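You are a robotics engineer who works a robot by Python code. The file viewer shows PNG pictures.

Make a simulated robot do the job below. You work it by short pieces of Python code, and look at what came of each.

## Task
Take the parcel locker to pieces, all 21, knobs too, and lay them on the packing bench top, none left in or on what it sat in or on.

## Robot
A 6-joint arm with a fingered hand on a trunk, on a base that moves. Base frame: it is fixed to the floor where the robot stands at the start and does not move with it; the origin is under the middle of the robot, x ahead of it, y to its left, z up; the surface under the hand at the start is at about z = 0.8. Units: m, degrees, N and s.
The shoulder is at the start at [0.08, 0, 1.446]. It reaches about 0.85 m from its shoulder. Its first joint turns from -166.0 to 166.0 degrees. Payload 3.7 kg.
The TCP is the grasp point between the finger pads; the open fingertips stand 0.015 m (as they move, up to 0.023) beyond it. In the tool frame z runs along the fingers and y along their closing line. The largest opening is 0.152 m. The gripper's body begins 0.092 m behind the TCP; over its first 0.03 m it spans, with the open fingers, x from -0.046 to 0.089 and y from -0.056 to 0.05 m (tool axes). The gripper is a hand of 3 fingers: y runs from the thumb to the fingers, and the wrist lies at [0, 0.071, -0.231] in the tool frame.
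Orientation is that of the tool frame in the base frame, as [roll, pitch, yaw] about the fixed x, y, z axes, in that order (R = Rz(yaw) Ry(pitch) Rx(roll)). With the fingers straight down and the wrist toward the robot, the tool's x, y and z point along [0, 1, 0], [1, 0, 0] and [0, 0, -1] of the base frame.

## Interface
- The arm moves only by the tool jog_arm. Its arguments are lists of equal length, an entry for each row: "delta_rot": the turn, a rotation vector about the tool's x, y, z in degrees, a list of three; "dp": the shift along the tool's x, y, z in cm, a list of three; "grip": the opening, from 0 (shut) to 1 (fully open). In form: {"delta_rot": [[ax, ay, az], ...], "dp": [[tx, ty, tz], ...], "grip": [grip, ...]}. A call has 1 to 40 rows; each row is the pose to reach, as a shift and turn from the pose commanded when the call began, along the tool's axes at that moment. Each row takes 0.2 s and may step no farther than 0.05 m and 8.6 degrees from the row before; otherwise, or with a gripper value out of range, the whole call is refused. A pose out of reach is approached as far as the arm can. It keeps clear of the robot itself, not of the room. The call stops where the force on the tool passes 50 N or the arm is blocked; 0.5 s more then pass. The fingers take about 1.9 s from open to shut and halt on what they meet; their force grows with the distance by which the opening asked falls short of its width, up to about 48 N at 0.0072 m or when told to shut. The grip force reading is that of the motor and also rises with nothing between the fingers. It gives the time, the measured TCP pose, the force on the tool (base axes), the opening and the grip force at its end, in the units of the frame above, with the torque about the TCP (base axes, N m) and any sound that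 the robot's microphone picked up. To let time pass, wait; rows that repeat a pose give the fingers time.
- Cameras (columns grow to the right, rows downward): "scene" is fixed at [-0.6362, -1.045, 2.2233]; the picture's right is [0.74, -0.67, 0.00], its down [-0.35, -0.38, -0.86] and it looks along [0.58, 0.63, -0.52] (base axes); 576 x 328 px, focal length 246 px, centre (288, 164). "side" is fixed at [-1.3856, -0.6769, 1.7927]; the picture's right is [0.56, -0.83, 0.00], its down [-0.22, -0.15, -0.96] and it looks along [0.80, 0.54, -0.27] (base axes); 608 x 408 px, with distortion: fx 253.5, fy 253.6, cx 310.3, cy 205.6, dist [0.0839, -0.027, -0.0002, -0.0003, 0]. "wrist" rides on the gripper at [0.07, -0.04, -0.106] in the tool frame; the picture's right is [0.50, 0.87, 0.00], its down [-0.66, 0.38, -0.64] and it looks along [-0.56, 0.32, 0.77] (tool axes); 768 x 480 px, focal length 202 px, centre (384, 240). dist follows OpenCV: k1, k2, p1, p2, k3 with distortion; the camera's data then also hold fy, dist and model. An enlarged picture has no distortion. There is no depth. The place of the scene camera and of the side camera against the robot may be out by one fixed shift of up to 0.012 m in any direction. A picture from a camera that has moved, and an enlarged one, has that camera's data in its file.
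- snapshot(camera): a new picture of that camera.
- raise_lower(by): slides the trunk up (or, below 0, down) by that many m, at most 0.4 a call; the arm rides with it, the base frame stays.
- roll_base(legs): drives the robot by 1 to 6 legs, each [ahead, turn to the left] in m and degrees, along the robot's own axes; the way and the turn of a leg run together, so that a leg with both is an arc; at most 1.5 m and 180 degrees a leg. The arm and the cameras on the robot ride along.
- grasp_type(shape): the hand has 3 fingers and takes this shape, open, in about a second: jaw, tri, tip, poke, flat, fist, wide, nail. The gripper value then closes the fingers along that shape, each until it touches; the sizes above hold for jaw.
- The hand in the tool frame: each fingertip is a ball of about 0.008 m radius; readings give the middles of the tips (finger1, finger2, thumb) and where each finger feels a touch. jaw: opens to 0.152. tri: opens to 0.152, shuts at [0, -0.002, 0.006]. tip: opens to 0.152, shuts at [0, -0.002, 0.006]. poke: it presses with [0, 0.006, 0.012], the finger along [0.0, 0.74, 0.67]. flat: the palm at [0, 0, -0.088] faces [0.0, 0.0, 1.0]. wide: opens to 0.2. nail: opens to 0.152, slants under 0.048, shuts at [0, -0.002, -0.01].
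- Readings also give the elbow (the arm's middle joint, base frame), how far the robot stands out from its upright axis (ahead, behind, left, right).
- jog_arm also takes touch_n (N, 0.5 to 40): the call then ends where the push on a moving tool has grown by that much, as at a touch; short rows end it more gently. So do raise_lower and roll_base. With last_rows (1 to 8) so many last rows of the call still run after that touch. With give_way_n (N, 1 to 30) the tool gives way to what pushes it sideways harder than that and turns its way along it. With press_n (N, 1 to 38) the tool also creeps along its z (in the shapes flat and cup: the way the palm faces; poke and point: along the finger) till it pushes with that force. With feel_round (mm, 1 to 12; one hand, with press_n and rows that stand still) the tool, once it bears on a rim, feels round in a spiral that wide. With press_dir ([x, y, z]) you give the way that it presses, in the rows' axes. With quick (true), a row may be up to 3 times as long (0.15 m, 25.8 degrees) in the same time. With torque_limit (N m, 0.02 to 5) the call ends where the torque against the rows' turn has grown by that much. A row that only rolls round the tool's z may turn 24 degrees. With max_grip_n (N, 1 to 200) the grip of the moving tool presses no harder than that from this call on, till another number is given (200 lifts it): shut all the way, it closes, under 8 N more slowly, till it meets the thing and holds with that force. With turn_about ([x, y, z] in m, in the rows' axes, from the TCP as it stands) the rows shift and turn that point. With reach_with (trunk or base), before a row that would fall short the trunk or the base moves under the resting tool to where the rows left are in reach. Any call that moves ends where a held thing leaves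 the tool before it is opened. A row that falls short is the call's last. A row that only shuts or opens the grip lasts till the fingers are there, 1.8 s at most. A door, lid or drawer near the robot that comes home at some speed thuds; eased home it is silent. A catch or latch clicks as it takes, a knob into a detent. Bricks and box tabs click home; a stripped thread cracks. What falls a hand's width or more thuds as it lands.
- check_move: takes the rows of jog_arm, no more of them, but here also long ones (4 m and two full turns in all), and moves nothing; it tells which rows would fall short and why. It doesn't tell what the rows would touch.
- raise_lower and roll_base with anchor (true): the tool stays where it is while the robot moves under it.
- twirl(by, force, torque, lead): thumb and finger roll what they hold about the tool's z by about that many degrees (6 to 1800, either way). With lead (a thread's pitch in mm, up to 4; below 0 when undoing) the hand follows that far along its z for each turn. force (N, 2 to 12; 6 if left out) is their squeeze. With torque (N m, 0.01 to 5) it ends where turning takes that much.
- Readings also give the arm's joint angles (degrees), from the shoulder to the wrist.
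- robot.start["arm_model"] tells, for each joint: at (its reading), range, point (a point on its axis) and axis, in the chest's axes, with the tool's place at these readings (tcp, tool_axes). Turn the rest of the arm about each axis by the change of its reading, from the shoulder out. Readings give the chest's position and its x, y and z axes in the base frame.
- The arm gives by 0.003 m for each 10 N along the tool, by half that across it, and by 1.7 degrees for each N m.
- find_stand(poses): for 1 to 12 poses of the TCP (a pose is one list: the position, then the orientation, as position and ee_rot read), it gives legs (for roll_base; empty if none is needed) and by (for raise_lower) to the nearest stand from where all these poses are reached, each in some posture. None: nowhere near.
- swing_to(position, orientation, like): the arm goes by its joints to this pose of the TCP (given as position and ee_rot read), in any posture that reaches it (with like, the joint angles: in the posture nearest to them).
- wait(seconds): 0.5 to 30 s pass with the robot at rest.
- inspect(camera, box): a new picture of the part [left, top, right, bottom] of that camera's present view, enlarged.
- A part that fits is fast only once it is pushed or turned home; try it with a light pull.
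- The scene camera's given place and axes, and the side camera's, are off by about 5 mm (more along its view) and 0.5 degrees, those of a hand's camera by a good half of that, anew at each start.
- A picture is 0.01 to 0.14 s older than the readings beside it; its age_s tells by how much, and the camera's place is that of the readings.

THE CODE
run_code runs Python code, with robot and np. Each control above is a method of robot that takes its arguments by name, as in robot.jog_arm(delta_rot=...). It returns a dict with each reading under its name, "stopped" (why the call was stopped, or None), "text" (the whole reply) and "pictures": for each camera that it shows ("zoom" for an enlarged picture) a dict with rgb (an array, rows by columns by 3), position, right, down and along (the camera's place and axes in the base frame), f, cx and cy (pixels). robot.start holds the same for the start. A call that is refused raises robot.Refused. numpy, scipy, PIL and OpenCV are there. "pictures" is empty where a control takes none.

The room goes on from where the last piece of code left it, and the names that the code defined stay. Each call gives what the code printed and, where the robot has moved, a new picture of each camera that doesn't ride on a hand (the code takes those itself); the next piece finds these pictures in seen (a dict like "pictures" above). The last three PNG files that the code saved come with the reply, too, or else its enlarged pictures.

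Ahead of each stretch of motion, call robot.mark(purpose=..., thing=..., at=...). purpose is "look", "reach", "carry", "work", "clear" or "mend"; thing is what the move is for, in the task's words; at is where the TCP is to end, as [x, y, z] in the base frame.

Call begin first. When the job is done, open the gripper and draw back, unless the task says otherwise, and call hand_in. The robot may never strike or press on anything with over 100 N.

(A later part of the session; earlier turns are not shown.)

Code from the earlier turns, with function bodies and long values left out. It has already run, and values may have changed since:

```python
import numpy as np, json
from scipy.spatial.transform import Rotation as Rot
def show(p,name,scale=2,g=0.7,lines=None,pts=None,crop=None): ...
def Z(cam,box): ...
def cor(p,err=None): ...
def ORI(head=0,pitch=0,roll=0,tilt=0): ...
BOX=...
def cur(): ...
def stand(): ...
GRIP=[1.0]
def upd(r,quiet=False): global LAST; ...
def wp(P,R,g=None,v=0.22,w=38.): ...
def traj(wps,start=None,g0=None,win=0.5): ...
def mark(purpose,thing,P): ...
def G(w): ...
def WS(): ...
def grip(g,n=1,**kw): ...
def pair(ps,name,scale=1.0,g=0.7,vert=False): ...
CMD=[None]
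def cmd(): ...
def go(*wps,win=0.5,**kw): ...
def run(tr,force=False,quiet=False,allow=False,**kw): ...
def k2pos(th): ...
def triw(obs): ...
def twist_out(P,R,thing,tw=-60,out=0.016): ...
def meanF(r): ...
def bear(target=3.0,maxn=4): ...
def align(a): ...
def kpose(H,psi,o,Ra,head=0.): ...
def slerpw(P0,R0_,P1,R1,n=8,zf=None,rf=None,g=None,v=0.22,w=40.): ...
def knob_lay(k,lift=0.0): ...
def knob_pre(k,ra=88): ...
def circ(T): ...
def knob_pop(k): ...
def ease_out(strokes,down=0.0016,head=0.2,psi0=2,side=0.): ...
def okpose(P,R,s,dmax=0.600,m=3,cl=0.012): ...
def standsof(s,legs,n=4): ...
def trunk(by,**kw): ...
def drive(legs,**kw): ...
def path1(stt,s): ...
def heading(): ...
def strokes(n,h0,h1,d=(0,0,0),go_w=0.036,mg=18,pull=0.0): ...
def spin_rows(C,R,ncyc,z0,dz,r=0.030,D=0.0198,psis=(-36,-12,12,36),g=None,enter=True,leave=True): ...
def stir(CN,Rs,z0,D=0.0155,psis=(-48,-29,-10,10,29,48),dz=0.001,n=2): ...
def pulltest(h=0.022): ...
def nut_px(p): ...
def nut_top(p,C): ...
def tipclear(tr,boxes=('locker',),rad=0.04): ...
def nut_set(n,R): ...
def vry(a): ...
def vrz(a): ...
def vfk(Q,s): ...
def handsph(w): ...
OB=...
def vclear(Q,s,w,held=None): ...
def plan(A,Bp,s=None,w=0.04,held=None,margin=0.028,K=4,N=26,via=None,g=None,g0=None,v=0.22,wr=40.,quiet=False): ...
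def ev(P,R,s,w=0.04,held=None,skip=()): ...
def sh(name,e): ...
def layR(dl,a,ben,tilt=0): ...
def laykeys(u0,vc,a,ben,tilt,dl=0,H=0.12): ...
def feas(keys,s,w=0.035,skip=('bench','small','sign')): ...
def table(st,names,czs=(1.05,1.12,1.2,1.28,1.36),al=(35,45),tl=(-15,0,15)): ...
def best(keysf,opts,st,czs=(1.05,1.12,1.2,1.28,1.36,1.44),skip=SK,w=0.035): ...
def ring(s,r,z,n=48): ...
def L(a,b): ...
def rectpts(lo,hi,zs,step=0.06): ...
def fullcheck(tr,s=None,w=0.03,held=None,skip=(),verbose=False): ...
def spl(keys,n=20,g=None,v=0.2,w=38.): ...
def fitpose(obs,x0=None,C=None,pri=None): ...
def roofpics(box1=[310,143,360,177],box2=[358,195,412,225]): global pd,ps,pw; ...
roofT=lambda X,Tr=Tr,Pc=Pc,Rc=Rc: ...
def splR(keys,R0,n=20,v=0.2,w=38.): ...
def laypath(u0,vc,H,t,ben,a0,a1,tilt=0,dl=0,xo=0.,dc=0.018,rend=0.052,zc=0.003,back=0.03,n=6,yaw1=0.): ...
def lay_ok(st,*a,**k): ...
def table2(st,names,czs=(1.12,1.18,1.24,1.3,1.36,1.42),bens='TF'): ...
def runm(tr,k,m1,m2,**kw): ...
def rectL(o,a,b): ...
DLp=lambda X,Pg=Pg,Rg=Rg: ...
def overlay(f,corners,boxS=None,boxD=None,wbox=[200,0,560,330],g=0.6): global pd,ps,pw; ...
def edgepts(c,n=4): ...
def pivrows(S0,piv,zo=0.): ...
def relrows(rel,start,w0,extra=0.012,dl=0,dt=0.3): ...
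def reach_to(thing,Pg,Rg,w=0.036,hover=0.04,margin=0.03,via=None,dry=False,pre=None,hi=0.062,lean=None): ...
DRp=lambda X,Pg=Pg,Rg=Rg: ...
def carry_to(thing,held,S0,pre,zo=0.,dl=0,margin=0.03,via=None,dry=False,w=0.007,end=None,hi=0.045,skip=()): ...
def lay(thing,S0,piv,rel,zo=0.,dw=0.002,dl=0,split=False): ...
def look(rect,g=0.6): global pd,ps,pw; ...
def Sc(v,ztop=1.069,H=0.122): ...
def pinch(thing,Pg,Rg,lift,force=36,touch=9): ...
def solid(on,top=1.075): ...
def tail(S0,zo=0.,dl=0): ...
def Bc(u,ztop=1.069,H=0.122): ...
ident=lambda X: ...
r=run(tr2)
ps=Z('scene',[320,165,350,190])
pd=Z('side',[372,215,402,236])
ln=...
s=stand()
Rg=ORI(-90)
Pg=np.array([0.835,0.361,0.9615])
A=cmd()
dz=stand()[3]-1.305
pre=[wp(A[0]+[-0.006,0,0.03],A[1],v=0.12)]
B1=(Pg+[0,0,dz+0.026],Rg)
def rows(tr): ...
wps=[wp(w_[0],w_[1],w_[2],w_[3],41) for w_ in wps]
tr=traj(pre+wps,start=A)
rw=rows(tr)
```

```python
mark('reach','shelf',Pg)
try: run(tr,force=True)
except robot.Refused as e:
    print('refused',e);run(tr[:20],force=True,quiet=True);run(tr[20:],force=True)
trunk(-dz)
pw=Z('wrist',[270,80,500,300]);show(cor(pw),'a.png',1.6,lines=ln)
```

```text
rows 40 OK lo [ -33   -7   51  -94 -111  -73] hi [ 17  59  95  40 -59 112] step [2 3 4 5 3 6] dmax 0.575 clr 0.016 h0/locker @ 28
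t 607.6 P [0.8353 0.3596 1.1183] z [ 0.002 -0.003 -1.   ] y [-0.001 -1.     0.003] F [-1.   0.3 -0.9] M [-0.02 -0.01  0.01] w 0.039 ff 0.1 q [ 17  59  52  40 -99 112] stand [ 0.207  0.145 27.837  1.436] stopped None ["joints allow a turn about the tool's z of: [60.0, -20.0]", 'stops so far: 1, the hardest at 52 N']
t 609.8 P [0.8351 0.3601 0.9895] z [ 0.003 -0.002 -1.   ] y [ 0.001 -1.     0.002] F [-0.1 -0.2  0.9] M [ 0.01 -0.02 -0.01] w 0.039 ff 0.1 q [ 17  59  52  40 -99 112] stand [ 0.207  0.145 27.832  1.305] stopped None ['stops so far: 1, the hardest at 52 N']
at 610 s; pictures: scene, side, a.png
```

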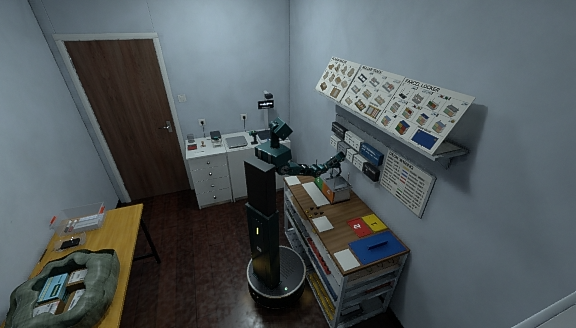

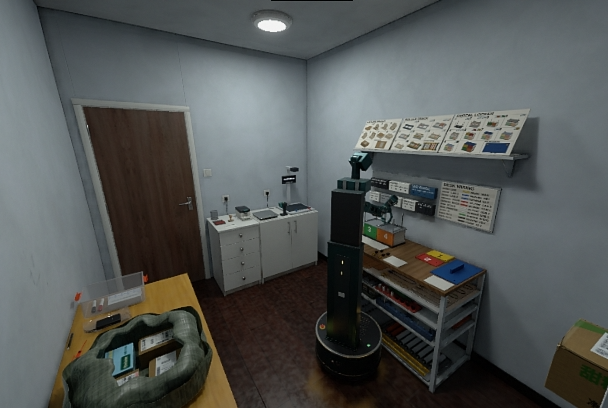

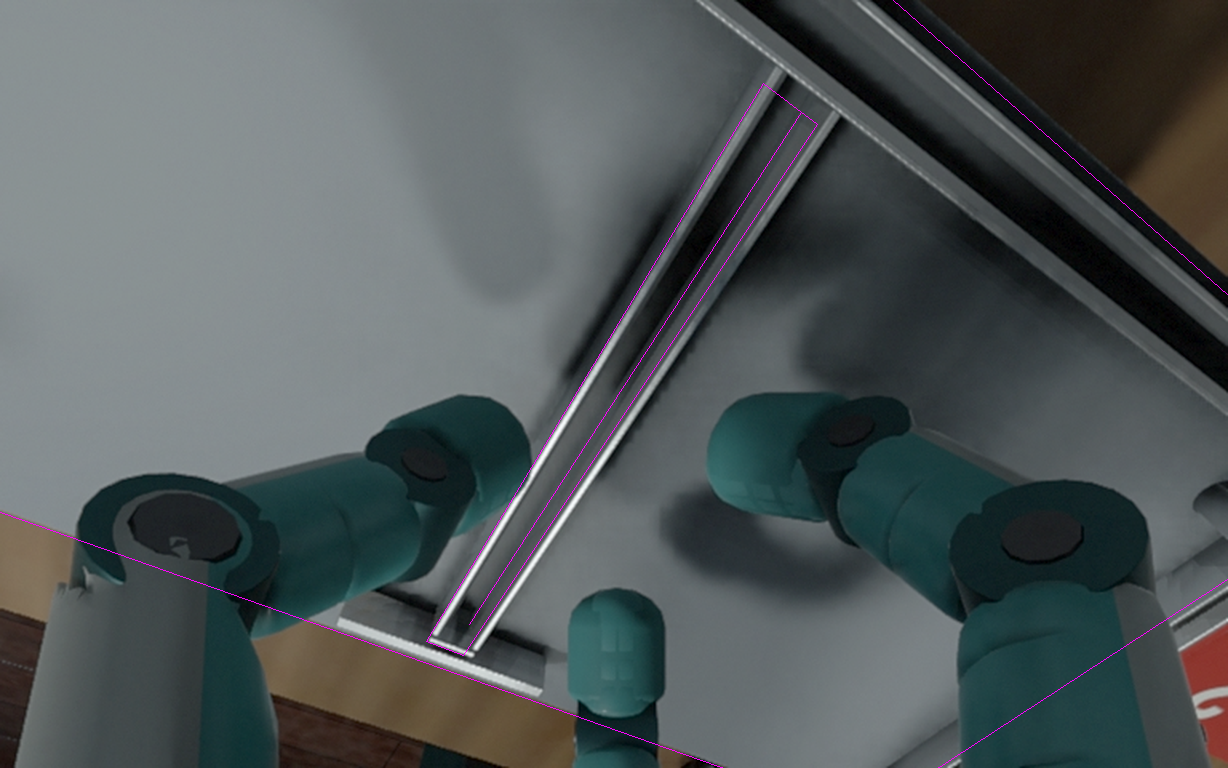

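```python
Pg=np.array([0.835,0.3595,0.9615])
go(wp(Pg+[0,0,0.008],Rg,v=0.06),win=0.3)
r=go(wp(Pg+[0,0,-0.006],Rg,v=0.012),win=0.2,touch_n=3,allow=True);print(r['text'])
```

```text
rows 4 OK lo [ 17  58  50  39 -99 110] hi [ 17  59  52  40 -97 111] step [0 0 1 0 1 1] dmax 0.577 clr -0.042 h0/locker @ 3
Traceback (most recent call last):
  File "code163", line 2, in <module>
    go(wp(Pg+[0,0,0.008],Rg,v=0.06),win=0.3)
    ~~^^^^^^^^^^^^^^^^^^^^^^^^^^^^^^^^^^^^^^
  File "code37", line 19, in go
    def go(*wps,win=0.5,**kw): return run(traj(wps,start=cmd(),win=win),**kw)
                                      ~~~^^^^^^^^^^^^^^^^^^^^^^^^^^^^^^^^^^^^
  File "code39", line 4, in run
    if not check(tr) and not force: raise Halt('path not ok')
                                    ^^^^^^^^^^^^^^^^^^^^^^^^^
Halt: path not ok
at 610 s; pictures: none, as the robot has not moved
```

```python
BOX['locker']=([0.735,0.188,0.8],[0.927,0.549,0.958])
go(wp(Pg+[0,0,0.008],Rg,v=0.06),win=0.3)
r=go(wp(Pg+[0,0,-0.006],Rg,v=0.012),win=0.2,touch_n=3,allow=True);print(r['text'])
```

```text
rows 4 OK lo [ 17  58  50  39 -99 110] hi [ 17  59  52  40 -97 111] step [0 0 1 0 1 1] dmax 0.577 clr 0.047 h5/boxes @ 0
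t 610.9 P [0.8361 0.3598 0.9683] z [-0.005 -0.    -1.   ] y [ 0.001 -1.    -0.   ] F [-0.7 -0.3 -1.2] M [-0.    0.01  0.  ] w 0.039 ff 0.0 q [ 17  58  49  40 -96 109] stand [ 0.208  0.145 27.832  1.305] stopped None ["joints allow a turn about the tool's z of: [60.0, -20.0]", 'stops so far: 1, the hardest at 52 N']
rows 7 OK lo [ 17  57  49  39 -97 108] hi [ 17  58  49  39 -95 109] step [0 0 0 0 0 0] dmax 0.579 clr 0.050 h5/boxes @ 0
t 612.6 P [0.8355 0.3591 0.9624] z [-0.005 -0.002 -1.   ] y [ 0.001 -1.     0.002] F [-0.3 -0.3  0.9] M [-0.02  0.01  0.  ] w 0.0389 ff 0.2 q [ 17  58  48  40 -96 109] stand [ 0.208  0.145 27.832  1.305] stopped stopped in row 6: the force on the tool changed by as much as was asked; the commanded pose now lies on the row's line, as far along as the tool got ['touch: [[0.0231, 0.0113, 0.0164], -, -]', "joints allow a turn about the tool's z of: [60.0, -20.0]", 'stops so far: 1, the hardest at 52 N', "stopped in row 6: the force on the tool changed by as much as was asked; the commanded pose now lies on the row's line, as far along as the tool got"]
time: 612.6
position: [0.9092, 0.0176, 0.9624]
ee_rot: [179.9, 0.3, -22.1]
force: [-0.4, -0.2, 0.9]
moment: [-0.01, 0.02, 0.0]
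width: 0.0389
finger_force: 0.2
shape: tip
fingertips: [[0.0232, 0.0135, 0.0054], [-0.0236, 0.0144, 0.0058], [0.0003, -0.027, 0.0065]]
touch: [[0.0231, 0.0113, 0.0164], -, -]
joint angles: [17.0, 57.9, 0.0, 48.2, 39.5, -95.7, 108.7]
elbow: [0.63, 0.0028, 1.1549]
joints allow a turn about the tool's z of: [60.0, -20.0]
trunk travel left (down, up): [-0.666, 0.174]
robot x, y, heading: [0.2487, 0.0532, 5.8]
stands out: [0.767, 0.268, 0.304, 0.304]
chest position: [0.2469, 0.056, 1.3053]
chest axes: [[0.9951, 0.099, 0.0001], [-0.099, 0.9951, 0.0001], [0.0, -0.0001, 1.0]]
stops so far: 1, the hardest at 52 N
stopped in row 6: the force on the tool changed by as much as was asked; the commanded pose now lies on the row's line, as far along as the tool got
at 613 s; pictures: scene, side
```

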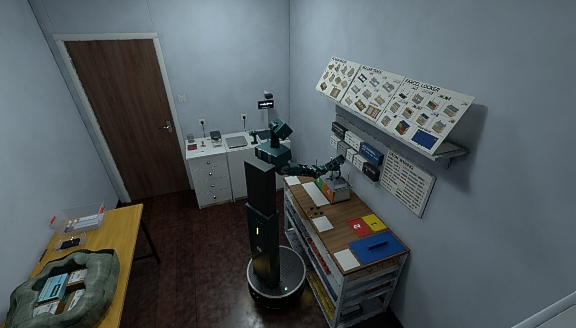

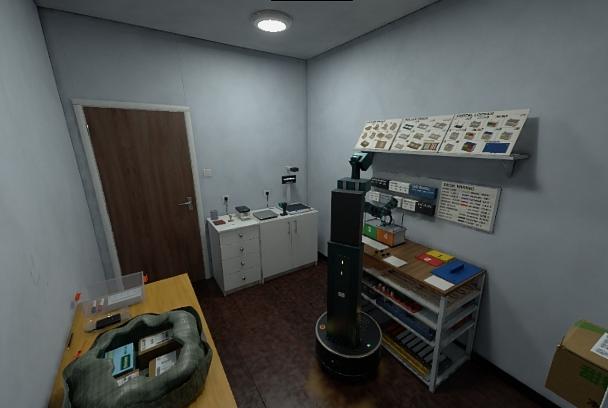

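```python
r=upd(robot.jog_arm(delta_rot=[[0,0,0]]*4,dp=[[0,0,0.1]]*4,grip=[G(0.034),G(0.026),0.,0.],max_grip_n=24));GRIP[0]=0.;CMD[0]=None
r=grip(0.,3);print(r['text'])
pw=Z('wrist',[320,150,450,280]);ps=Z('scene',[322,172,346,192])
show(pw,'a.png',1.4,g=0.6);show(ps,'b.png',1.6,g=0.6)
```

```text
t 614.5 P [0.8347 0.3601 0.9612] z [-0.005 -0.002 -1.   ] y [ 0.001 -1.     0.002] F [0.6 0.  1.6] M [-0.    0.01  0.01] w 0.0252 ff 24.0 q [ 17  58  48  39 -96 109] stand [ 0.208  0.145 27.832  1.305] stopped None ['mean force: [-0.13, 0.13, 0.73]', 'touch: [[0.0049, -0.0006, 0.0051], [-0.0051, -0.0007, 0.0042], [-0.0007, -0.0152, 0.0032]]', "joints allow a turn about the tool's z of: [60.0, -20.0]", 'stops so far: 1, the hardest at 52 N']
t 615.6 P [0.8347 0.3601 0.9614] z [-0.005 -0.002 -1.   ] y [ 0.001 -1.     0.002] F [-0.6  0.4  1.5] M [-0.03  0.03  0.02] w 0.0247 ff 23.5 q [ 17  58  48  39 -96 109] stand [ 0.207  0.145 27.832  1.305] stopped None ['mean force: [-0.08, -0.01, 0.91]', 'touch: [[0.0046, -0.0017, 0.0042], [-0.0051, -0.0013, 0.0042], [-0.0001, -0.0149, 0.0053]]', "joints allow a turn about the tool's z of: [60.0, -20.0]", 'stops so far: 1, the hardest at 52 N']
time: 615.6
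position: [0.9089, 0.0188, 0.9614]
ee_rot: [179.9, 0.3, -22.1]
force: [-0.4, 0.6, 1.5]
mean force: [-0.08, -0.01, 0.91]
moment: [-0.02, 0.04, 0.02]
width: 0.0247
finger_force: 23.5
shape: tip
fingertips: [[0.0055, 0.0046, 0.001], [-0.0058, 0.0039, 0.0009], [0.0001, -0.0198, 0.0049]]
touch: [[0.0046, -0.0017, 0.0042], [-0.0051, -0.0013, 0.0042], [-0.0001, -0.0149, 0.0053]]
joint angles: [16.9, 58.0, 0.0, 47.9, 39.4, -95.5, 108.6]
elbow: [0.63, 0.0028, 1.1549]
joints allow a turn about the tool's z of: [60.0, -20.0]
trunk travel left (down, up): [-0.666, 0.174]
robot x, y, heading: [0.2487, 0.0532, 5.8]
stands out: [0.767, 0.268, 0.304, 0.304]
chest position: [0.2468, 0.0561, 1.3053]
chest axes: [[0.9951, 0.099, 0.0001], [-0.099, 0.9951, 0.0001], [-0.0001, -0.0001, 1.0]]
stops so far: 1, the hardest at 52 N
at 616 s; pictures: scene, side, a.png, b.png
```

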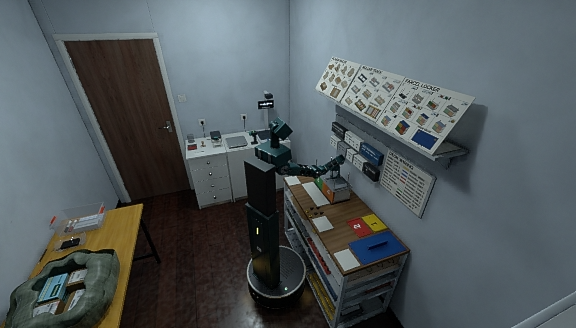

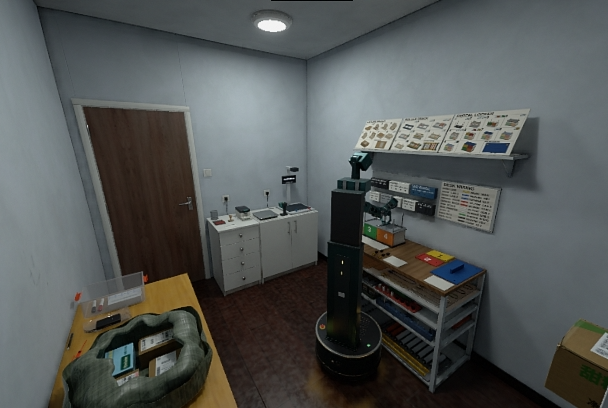

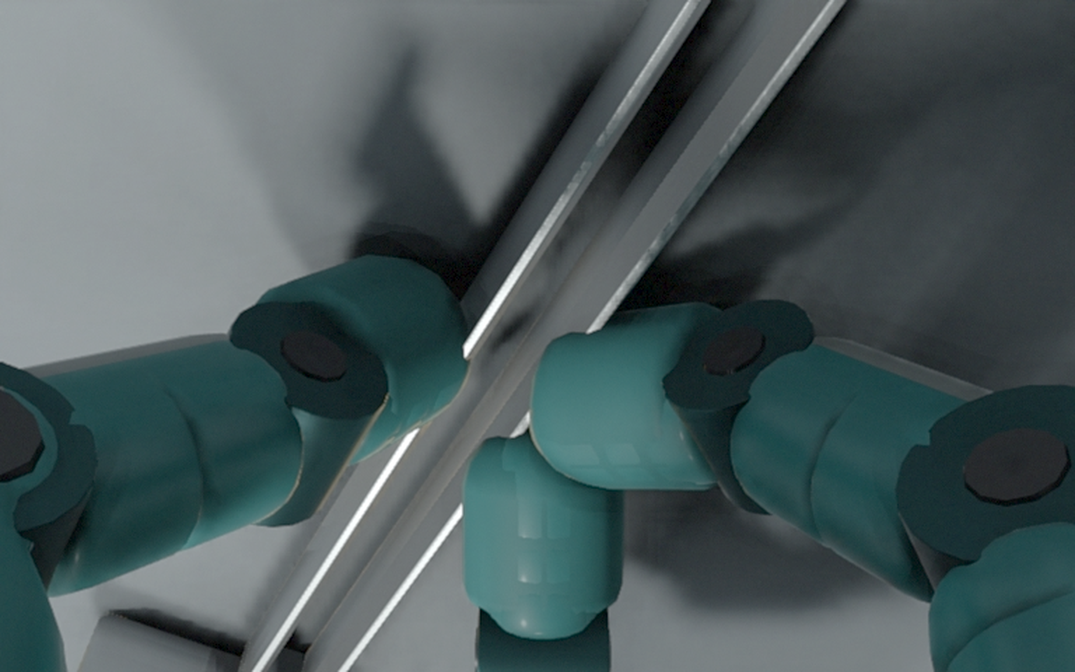

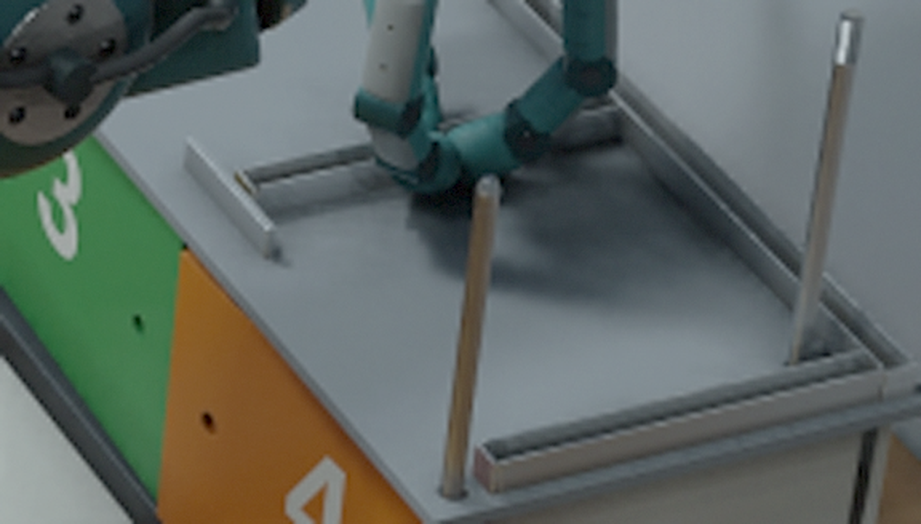

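```python
Pg,Rg=cur();SHp=lambda X,Pg=Pg,Rg=Rg:(np.array(X)-Pg)@Rg
SHc=[(0.7355,0.188,0.946),(0.9255,0.188,0.946),(0.9255,0.548,0.946),(0.7355,0.548,0.946)]
pw0=pw
mark('work','shelf',Pg+[0,0,0.16])
r=upd(robot.raise_lower(by=0.015,touch_n=12));CMD[0]=None;print(r['text'].split('width')[1].split('joint angles')[0])
overlay(SHp,SHc,boxS=[312,160,356,195],boxD=[365,210,410,242])
pw=Z('wrist',[320,150,450,280]);pair([pw0,pw],'c.png',0.9,g=0.6)
```

```text
t 617.2 P [0.8346 0.3602 0.9755] z [-0.007  0.002 -1.   ] y [ 0.001 -1.    -0.002] F [ 0.   0.2 -4.7] M [-0.07  0.01  0.  ] w 0.0233 ff 24.4 q [ 17  58  48  39 -96 109] stand [ 0.208  0.145 27.832  1.319] stopped None ['touch: [[0.0042, 0.0001, 0.0047], -, [-0.0002, -0.0156, 0.0043]]', 'stops so far: 1, the hardest at 52 N']
: 0.0233
finger_force: 24.4
shape: tip
fingertips: [[0.0062, 0.0035, 0.0011], [-0.0056, 0.0034, 0.0014], [0.0001, -0.0198, 0.0049]]
touch: [[0.0042, 0.0001, 0.0047], -, [-0.0002, -0.0156, 0.0043]]
at 617 s; pictures: scene, side, a.png, b.png, c.png
```

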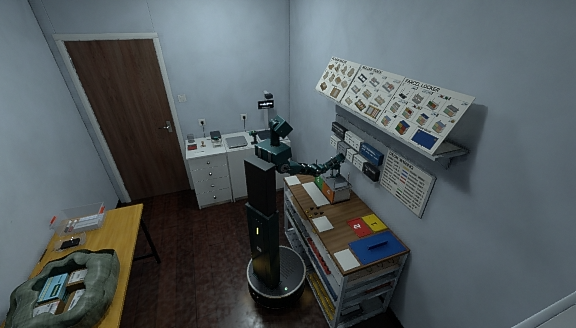

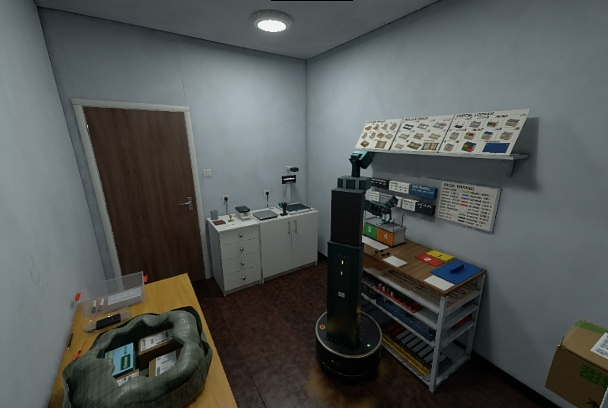

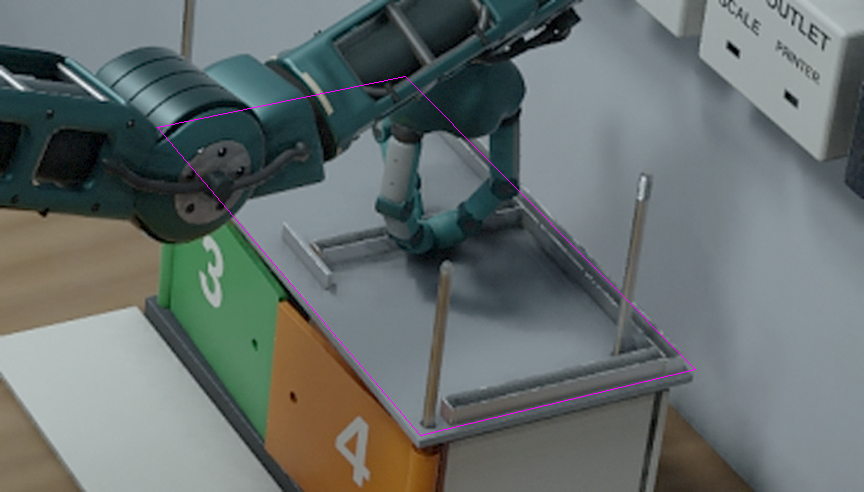

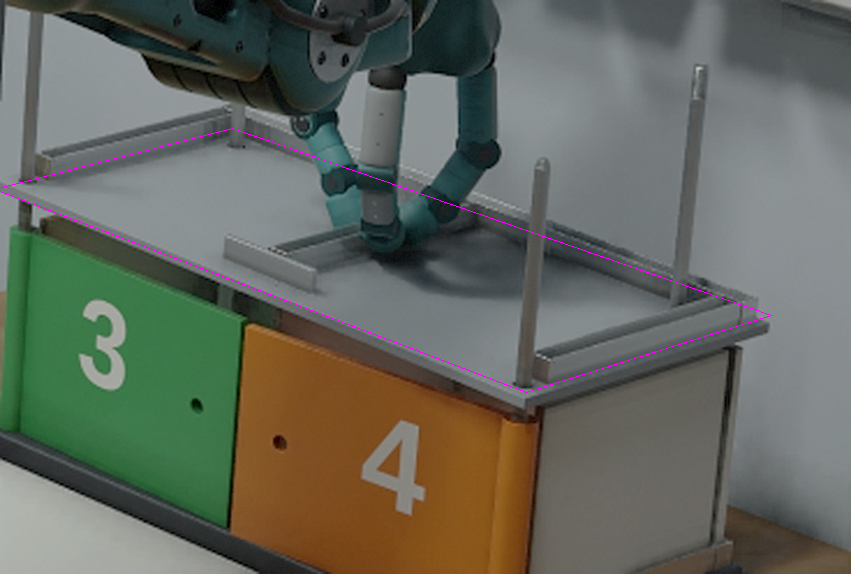

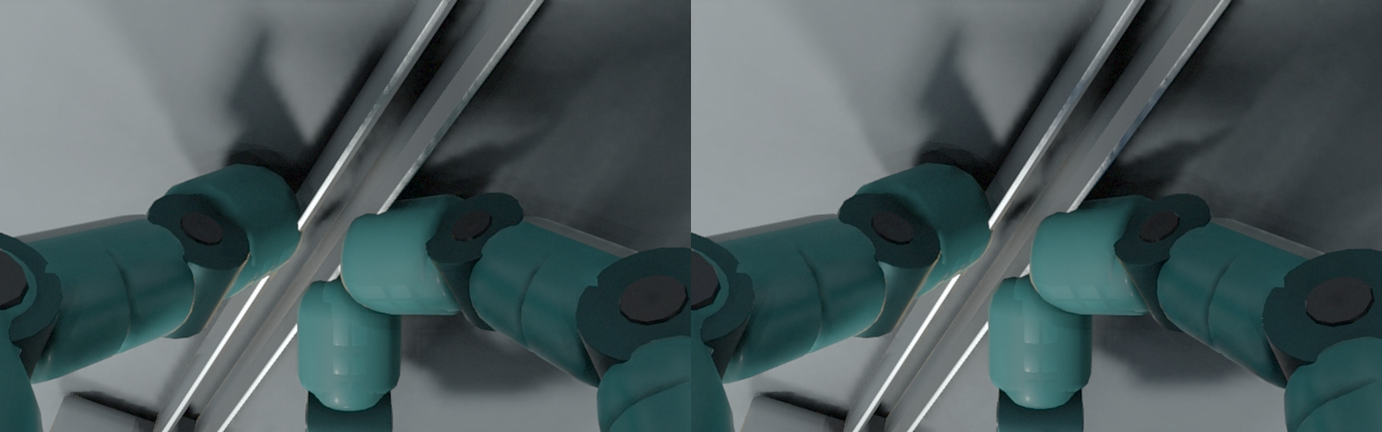

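```python
b1=[392,222,410,234];b2=[365,215,383,227]
a1=Z('side',b1);a2=Z('side',b2);w1=Z('wrist',[350,190,420,250])
r=upd(robot.wait(seconds=5));print(r['text'].split('width')[1].split('joint angles')[0])
c1=Z('side',b1);c2=Z('side',b2);w2=Z('wrist',[350,190,420,250])
pair([a1,c1],'a.png',1.1,g=0.6);pair([a2,c2],'b.png',1.1,g=0.6);pair([w1,w2],'c.png',1.1,g=0.6)
```

```text
t 622.2 P [0.8347 0.3603 0.9756] z [-0.007  0.002 -1.   ] y [ 0.001 -1.    -0.002] F [-0.7 -1.4 -4.5] M [-0.06  0.04  0.02] w 0.0233 ff 23.8 q [ 17  58  48  39 -96 109] stand [ 0.208  0.145 27.832  1.319] stopped None ['mean force: [-0.82, -0.56, -4.44]', 'touch: [[0.0039, 0.0003, 0.004], -, [-0.0003, -0.0148, 0.0049]]', 'stops so far: 1, the hardest at 52 N']
: 0.0233
finger_force: 23.8
shape: tip
fingertips: [[0.0062, 0.0035, 0.0011], [-0.0056, 0.0034, 0.0014], [0.0001, -0.0198, 0.0049]]
touch: [[0.0039, 0.0003, 0.004], -, [-0.0003, -0.0148, 0.0049]]
at 622 s; pictures: scene, side, a.png, b.png, c.png
```

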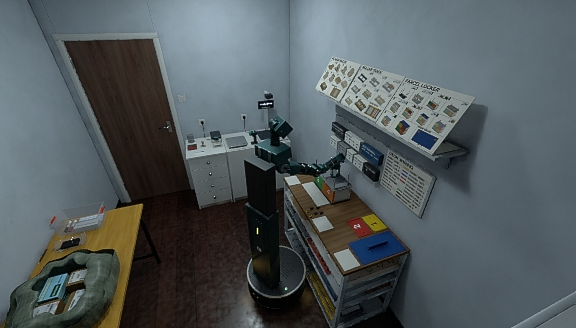

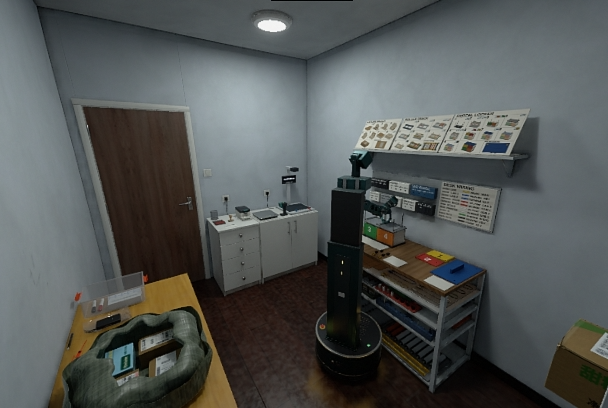

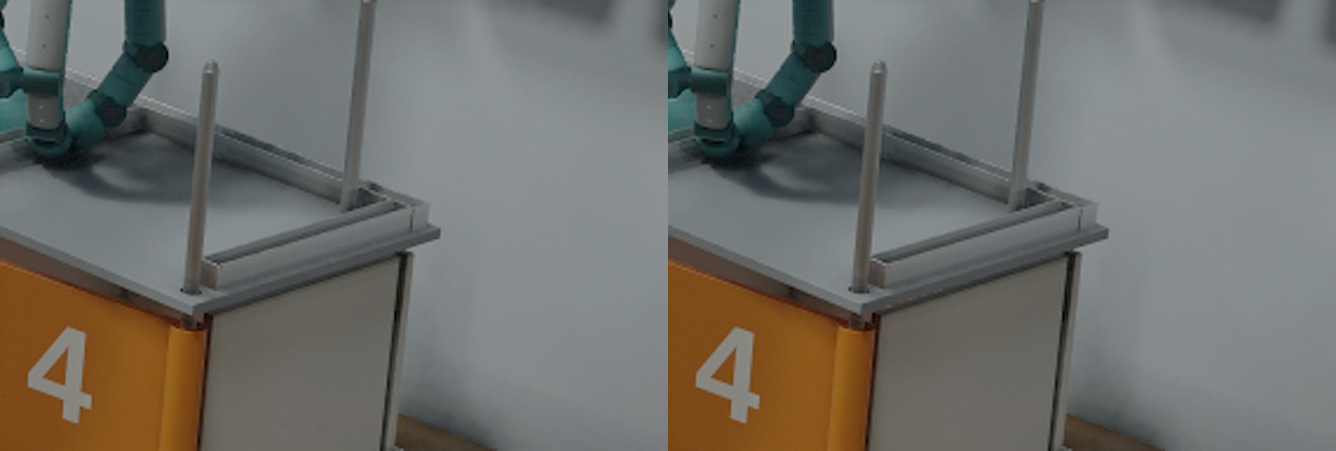

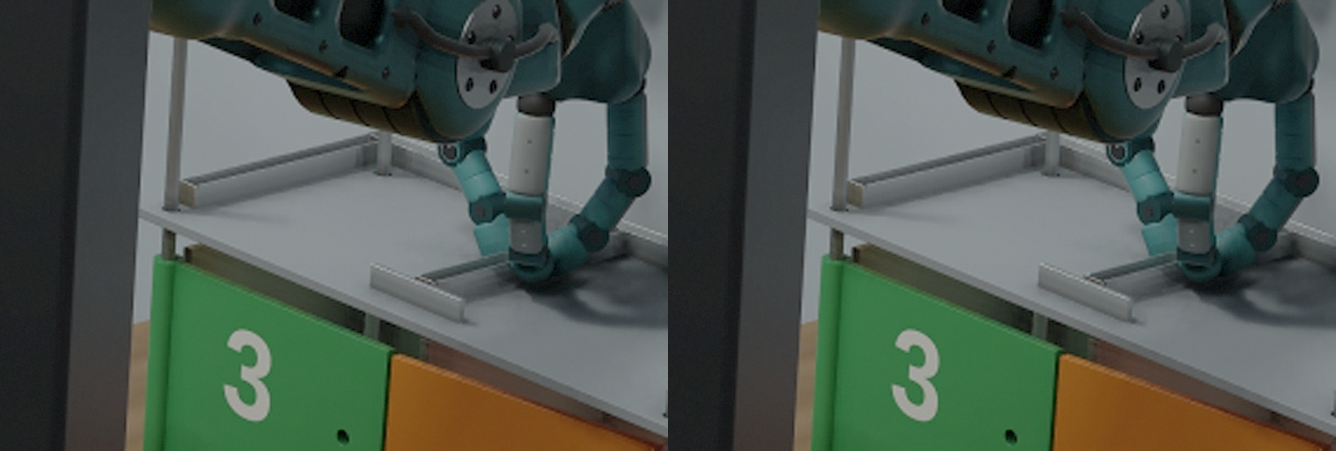

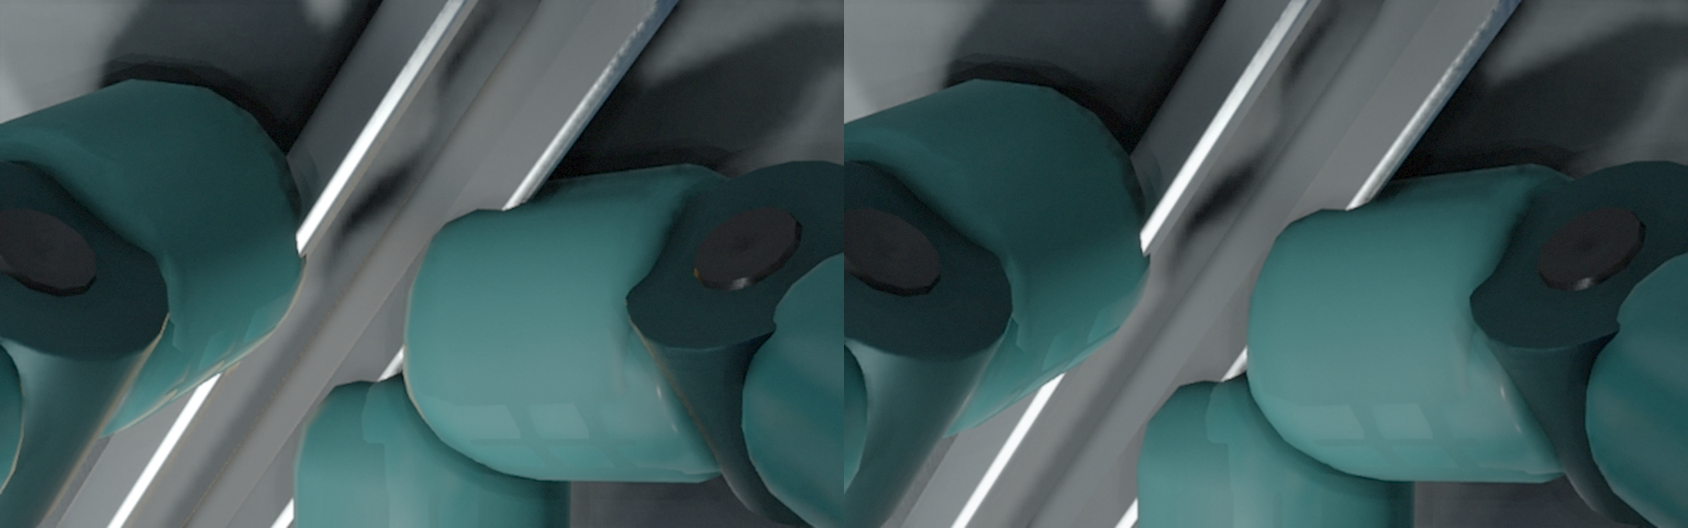

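```python
def shelfstep(by):
    global w2
    w1=w2
    r=upd(robot.raise_lower(by=by,touch_n=5));CMD[0]=None;print(r['text'].split('width')[1].split('joint angles')[0])
    overlay(SHp,SHc,boxS=[310,148,360,190],boxD=[362,198,414,240])
    w2=Z('wrist',[350,190,420,250]);pair([w1,w2],'c.png',1.0,g=0.6)
shelfstep(0.045)
```

```text
t 624.2 P [0.8353 0.3592 0.9901] z [-0.007 -0.    -1.   ] y [ 0.001 -1.     0.   ] F [-0.  -2.1 -3.2] M [-0.1   0.    0.02] w 0.0231 ff 23.9 q [ 17  58  48  39 -96 109] stand [ 0.207  0.144 27.843  1.335] stopped the force on the tool changed by as much as was asked; the commanded pose is now the measured one ['touch: [[0.0025, 0.0001, 0.0044], -, [0.0007, -0.0154, 0.0051]]', 'stops so far: 1, the hardest at 52 N', 'stopped: the force on the tool changed by as much as was asked; the commanded pose is now the measured one']
: 0.0231
finger_force: 23.9
shape: tip
fingertips: [[0.0062, 0.0035, 0.0011], [-0.0056, 0.0034, 0.0014], [0.0001, -0.0198, 0.0049]]
touch: [[0.0025, 0.0001, 0.0044], -, [0.0007, -0.0154, 0.0051]]
at 624 s; pictures: scene, side, a.png, b.png, c.png
```

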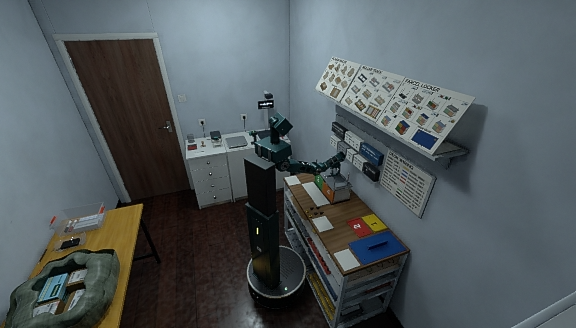

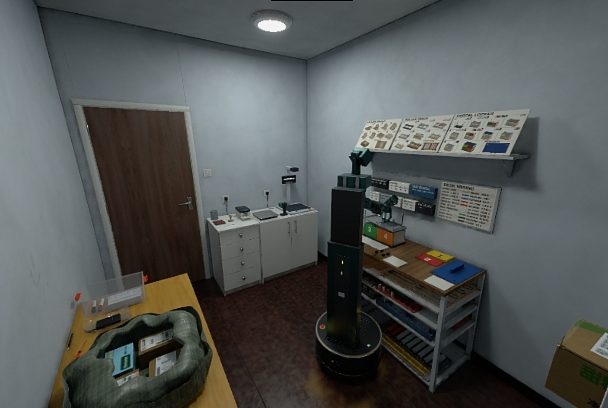

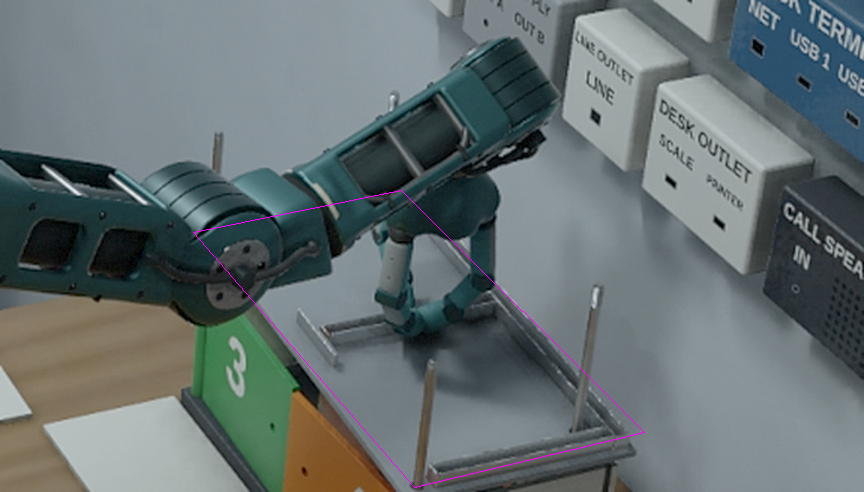

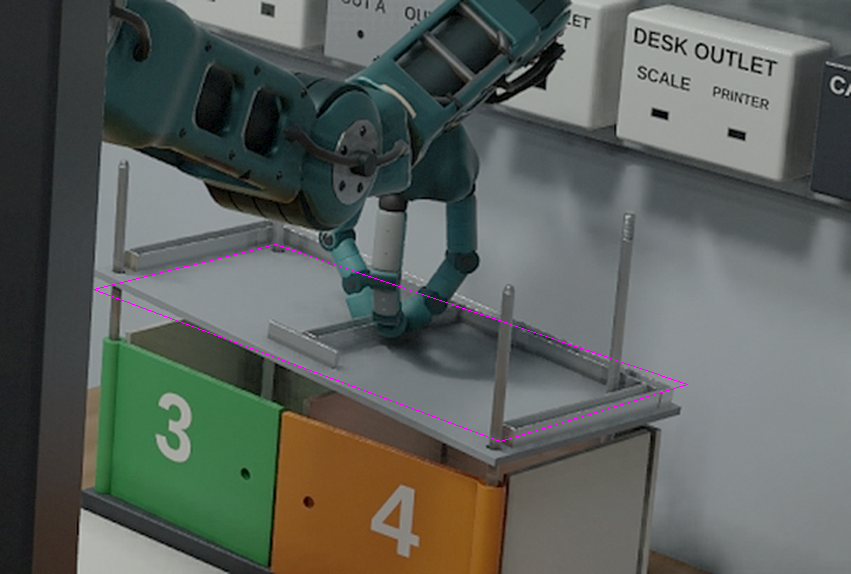

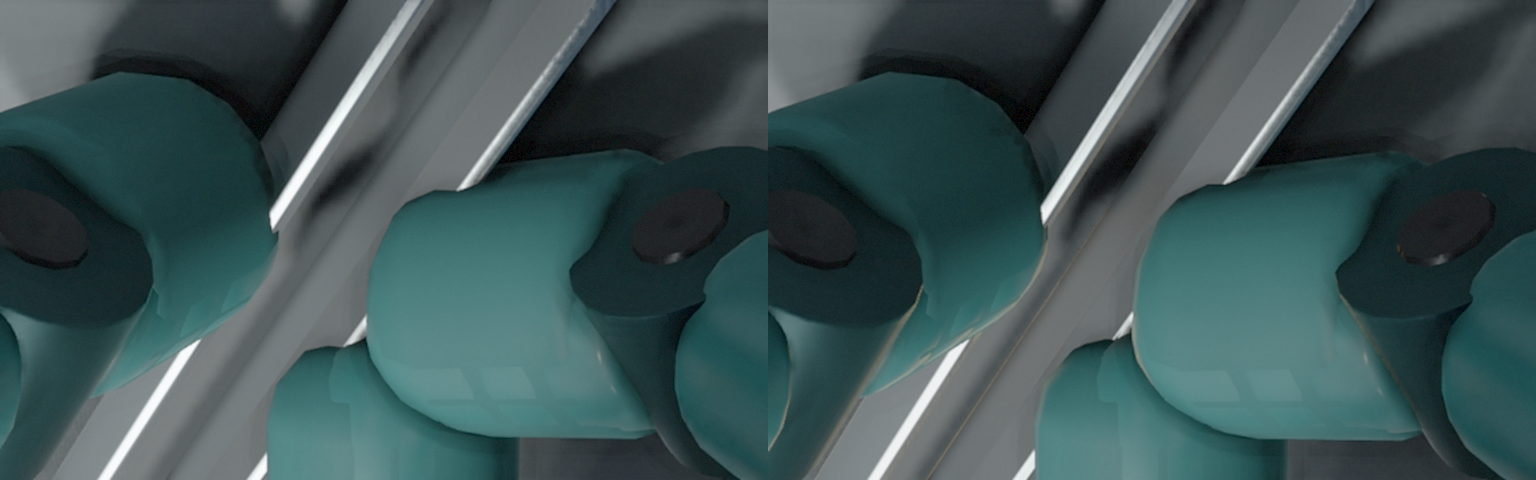

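```python
pw=WS();show(pw,'a.png',2.0,g=0.6)
ps=Z('scene',[312,160,356,195]);pd=Z('side',[365,208,411,240])
show(ps,'b.png',2.0,g=0.6);show(pd,'c.png',2.0,g=0.6)
```

```text
at 624 s; pictures: a.png, b.png, c.png
```

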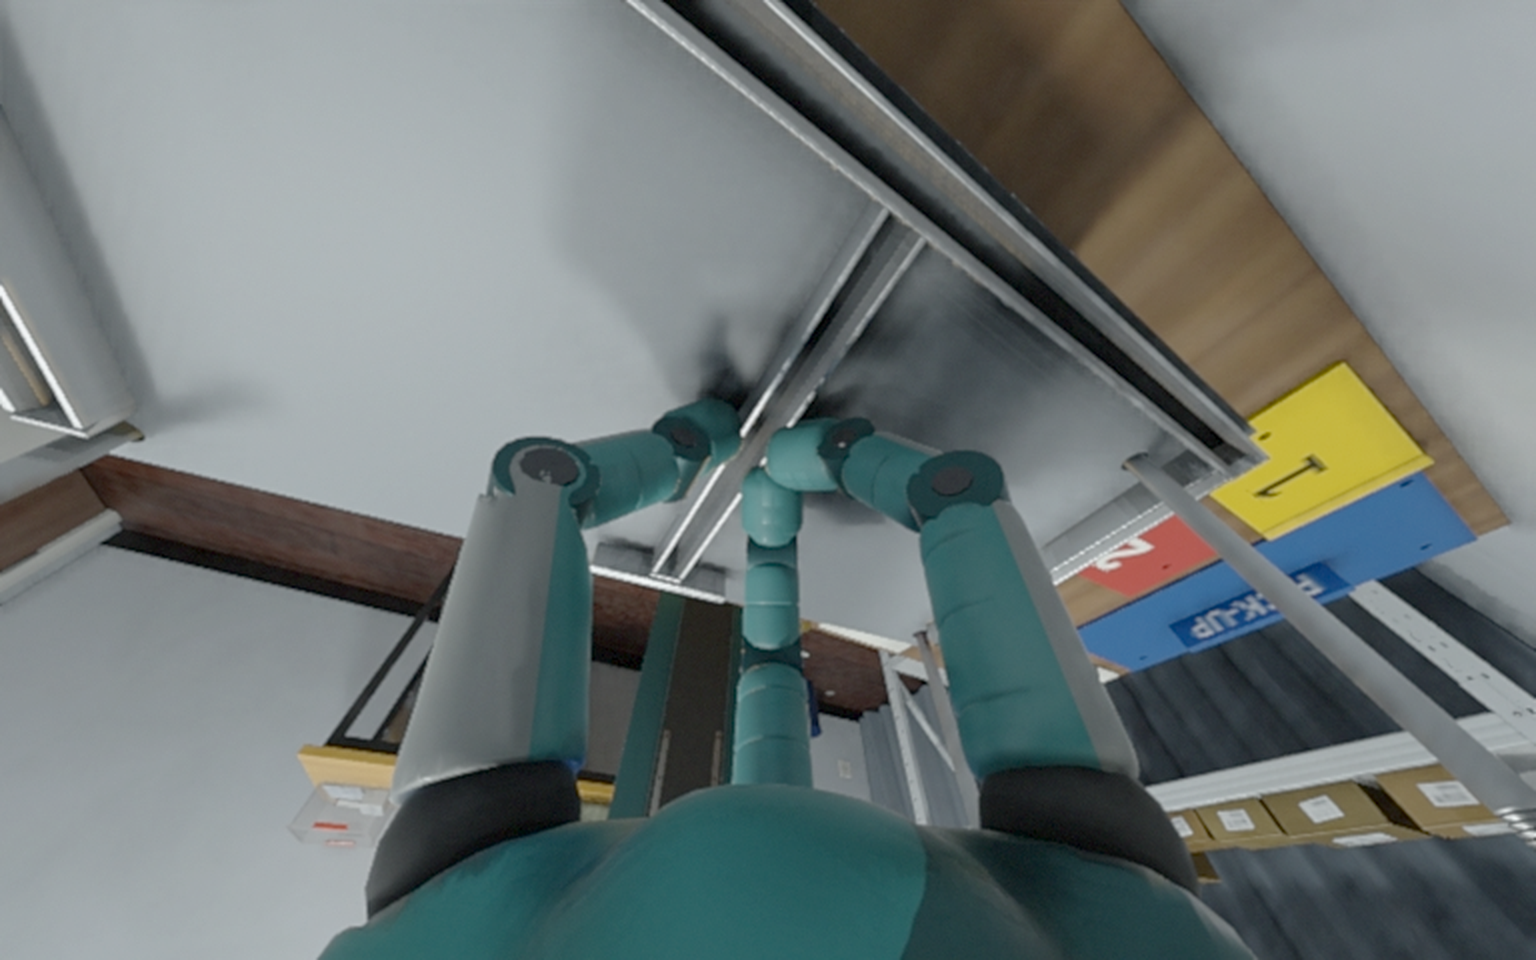

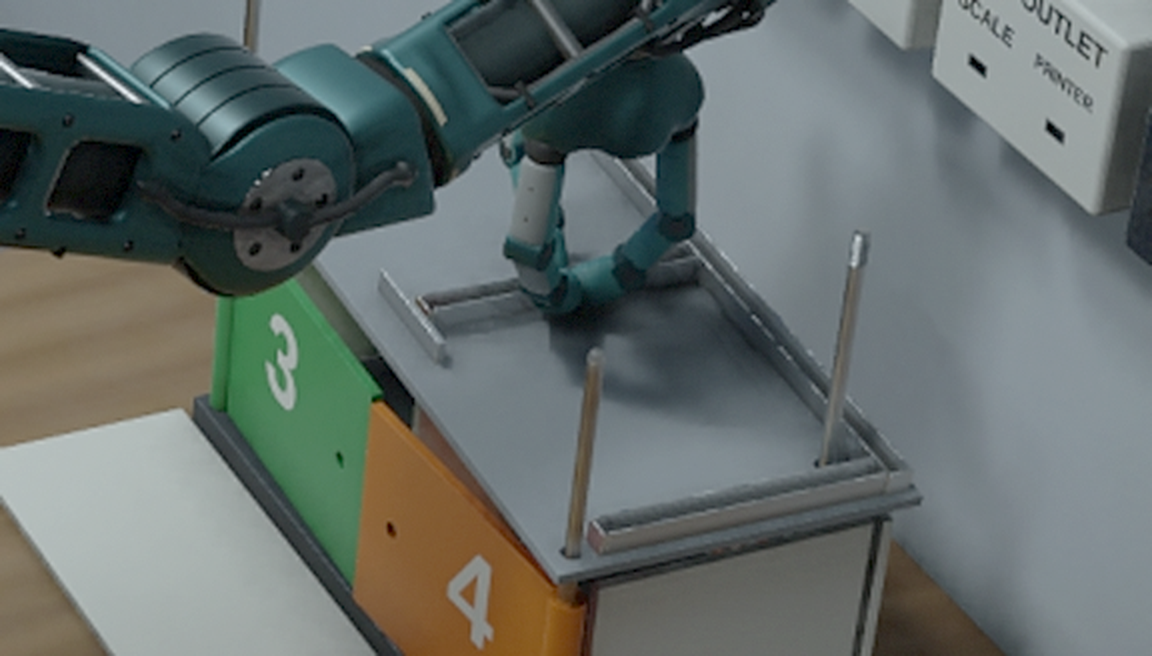

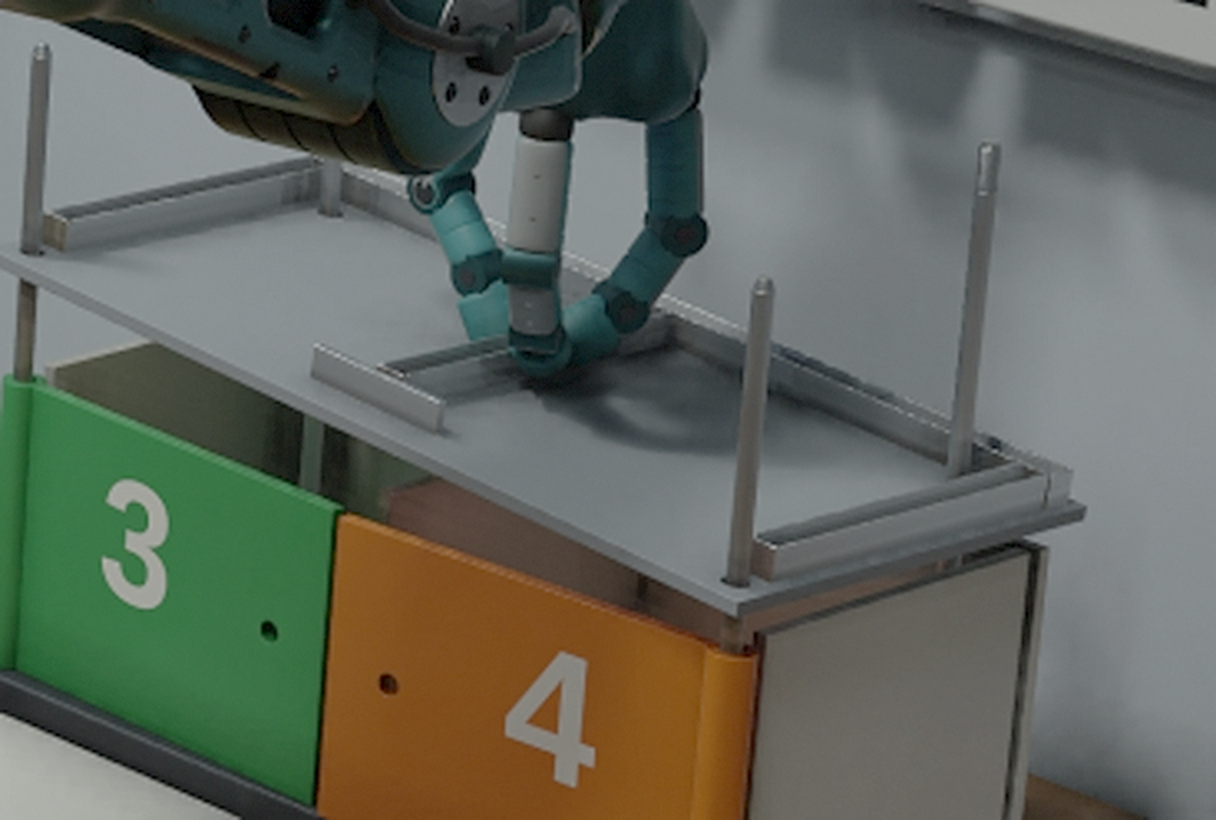

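```python
obs=[((0.7355,0.188,0.946),pd,2,738,602),((0.9255,0.188,0.946),pd,2,1086,506),((0.7475,0.5365,0.946),pd,2,32,252),((0.8925,0.5165,0.946),pd,2,330,213),((0.7478,0.2003,0.946),pd,2,736,582),((0.892,0.22,0.946),pd,2,959,472),
((0.7355,0.188,0.946),ps,2,560,578),((0.9255,0.188,0.946),ps,2,921,495),((0.7478,0.2003,0.946),ps,2,572,553),((0.892,0.22,0.946),ps,2,826,464),((0.892,0.22,0.946),pw,2,1135,462),((0.7475,0.5365,0.946),pw,2,130,435),((0.7478,0.2003,0.946),pw,2,922,636)]
Tr,Rm=fitpose(obs,C=(0.835,0.368,0.946),x0=np.array([0,0,0.028,3,2,0.]))
h1=Z('wrist',[552,216,584,246]);h2=Z('wrist',[46,200,86,232]);h3=Z('wrist',[448,308,476,330])
h4=Z('side',[389,227,396,233]);h5=Z('side',[397,223,404,229]);h6=Z('side',[363,215,370,221])
pair([h1,h2,h3],'a.png',0.65,g=0.6);pair([h4,h5,h6],'b.png',0.8,g=0.6)
```

```text
fit [-0.0007 -0.0006  0.0293] [4.5 1.1 0.1] res mm [ 1.2  0.5  1.3 -1.2 -1.1  0.7 -0.4 -0.4  0.   0.4 -1.3  5.3  0.8 -1.3
  2.8 -1.3  0.2 -0.4  0.4 -0.4 -0.5  2.1 -0.8 -0.1 -1.8  0.4]
at 624 s; pictures: a.png, b.png
```

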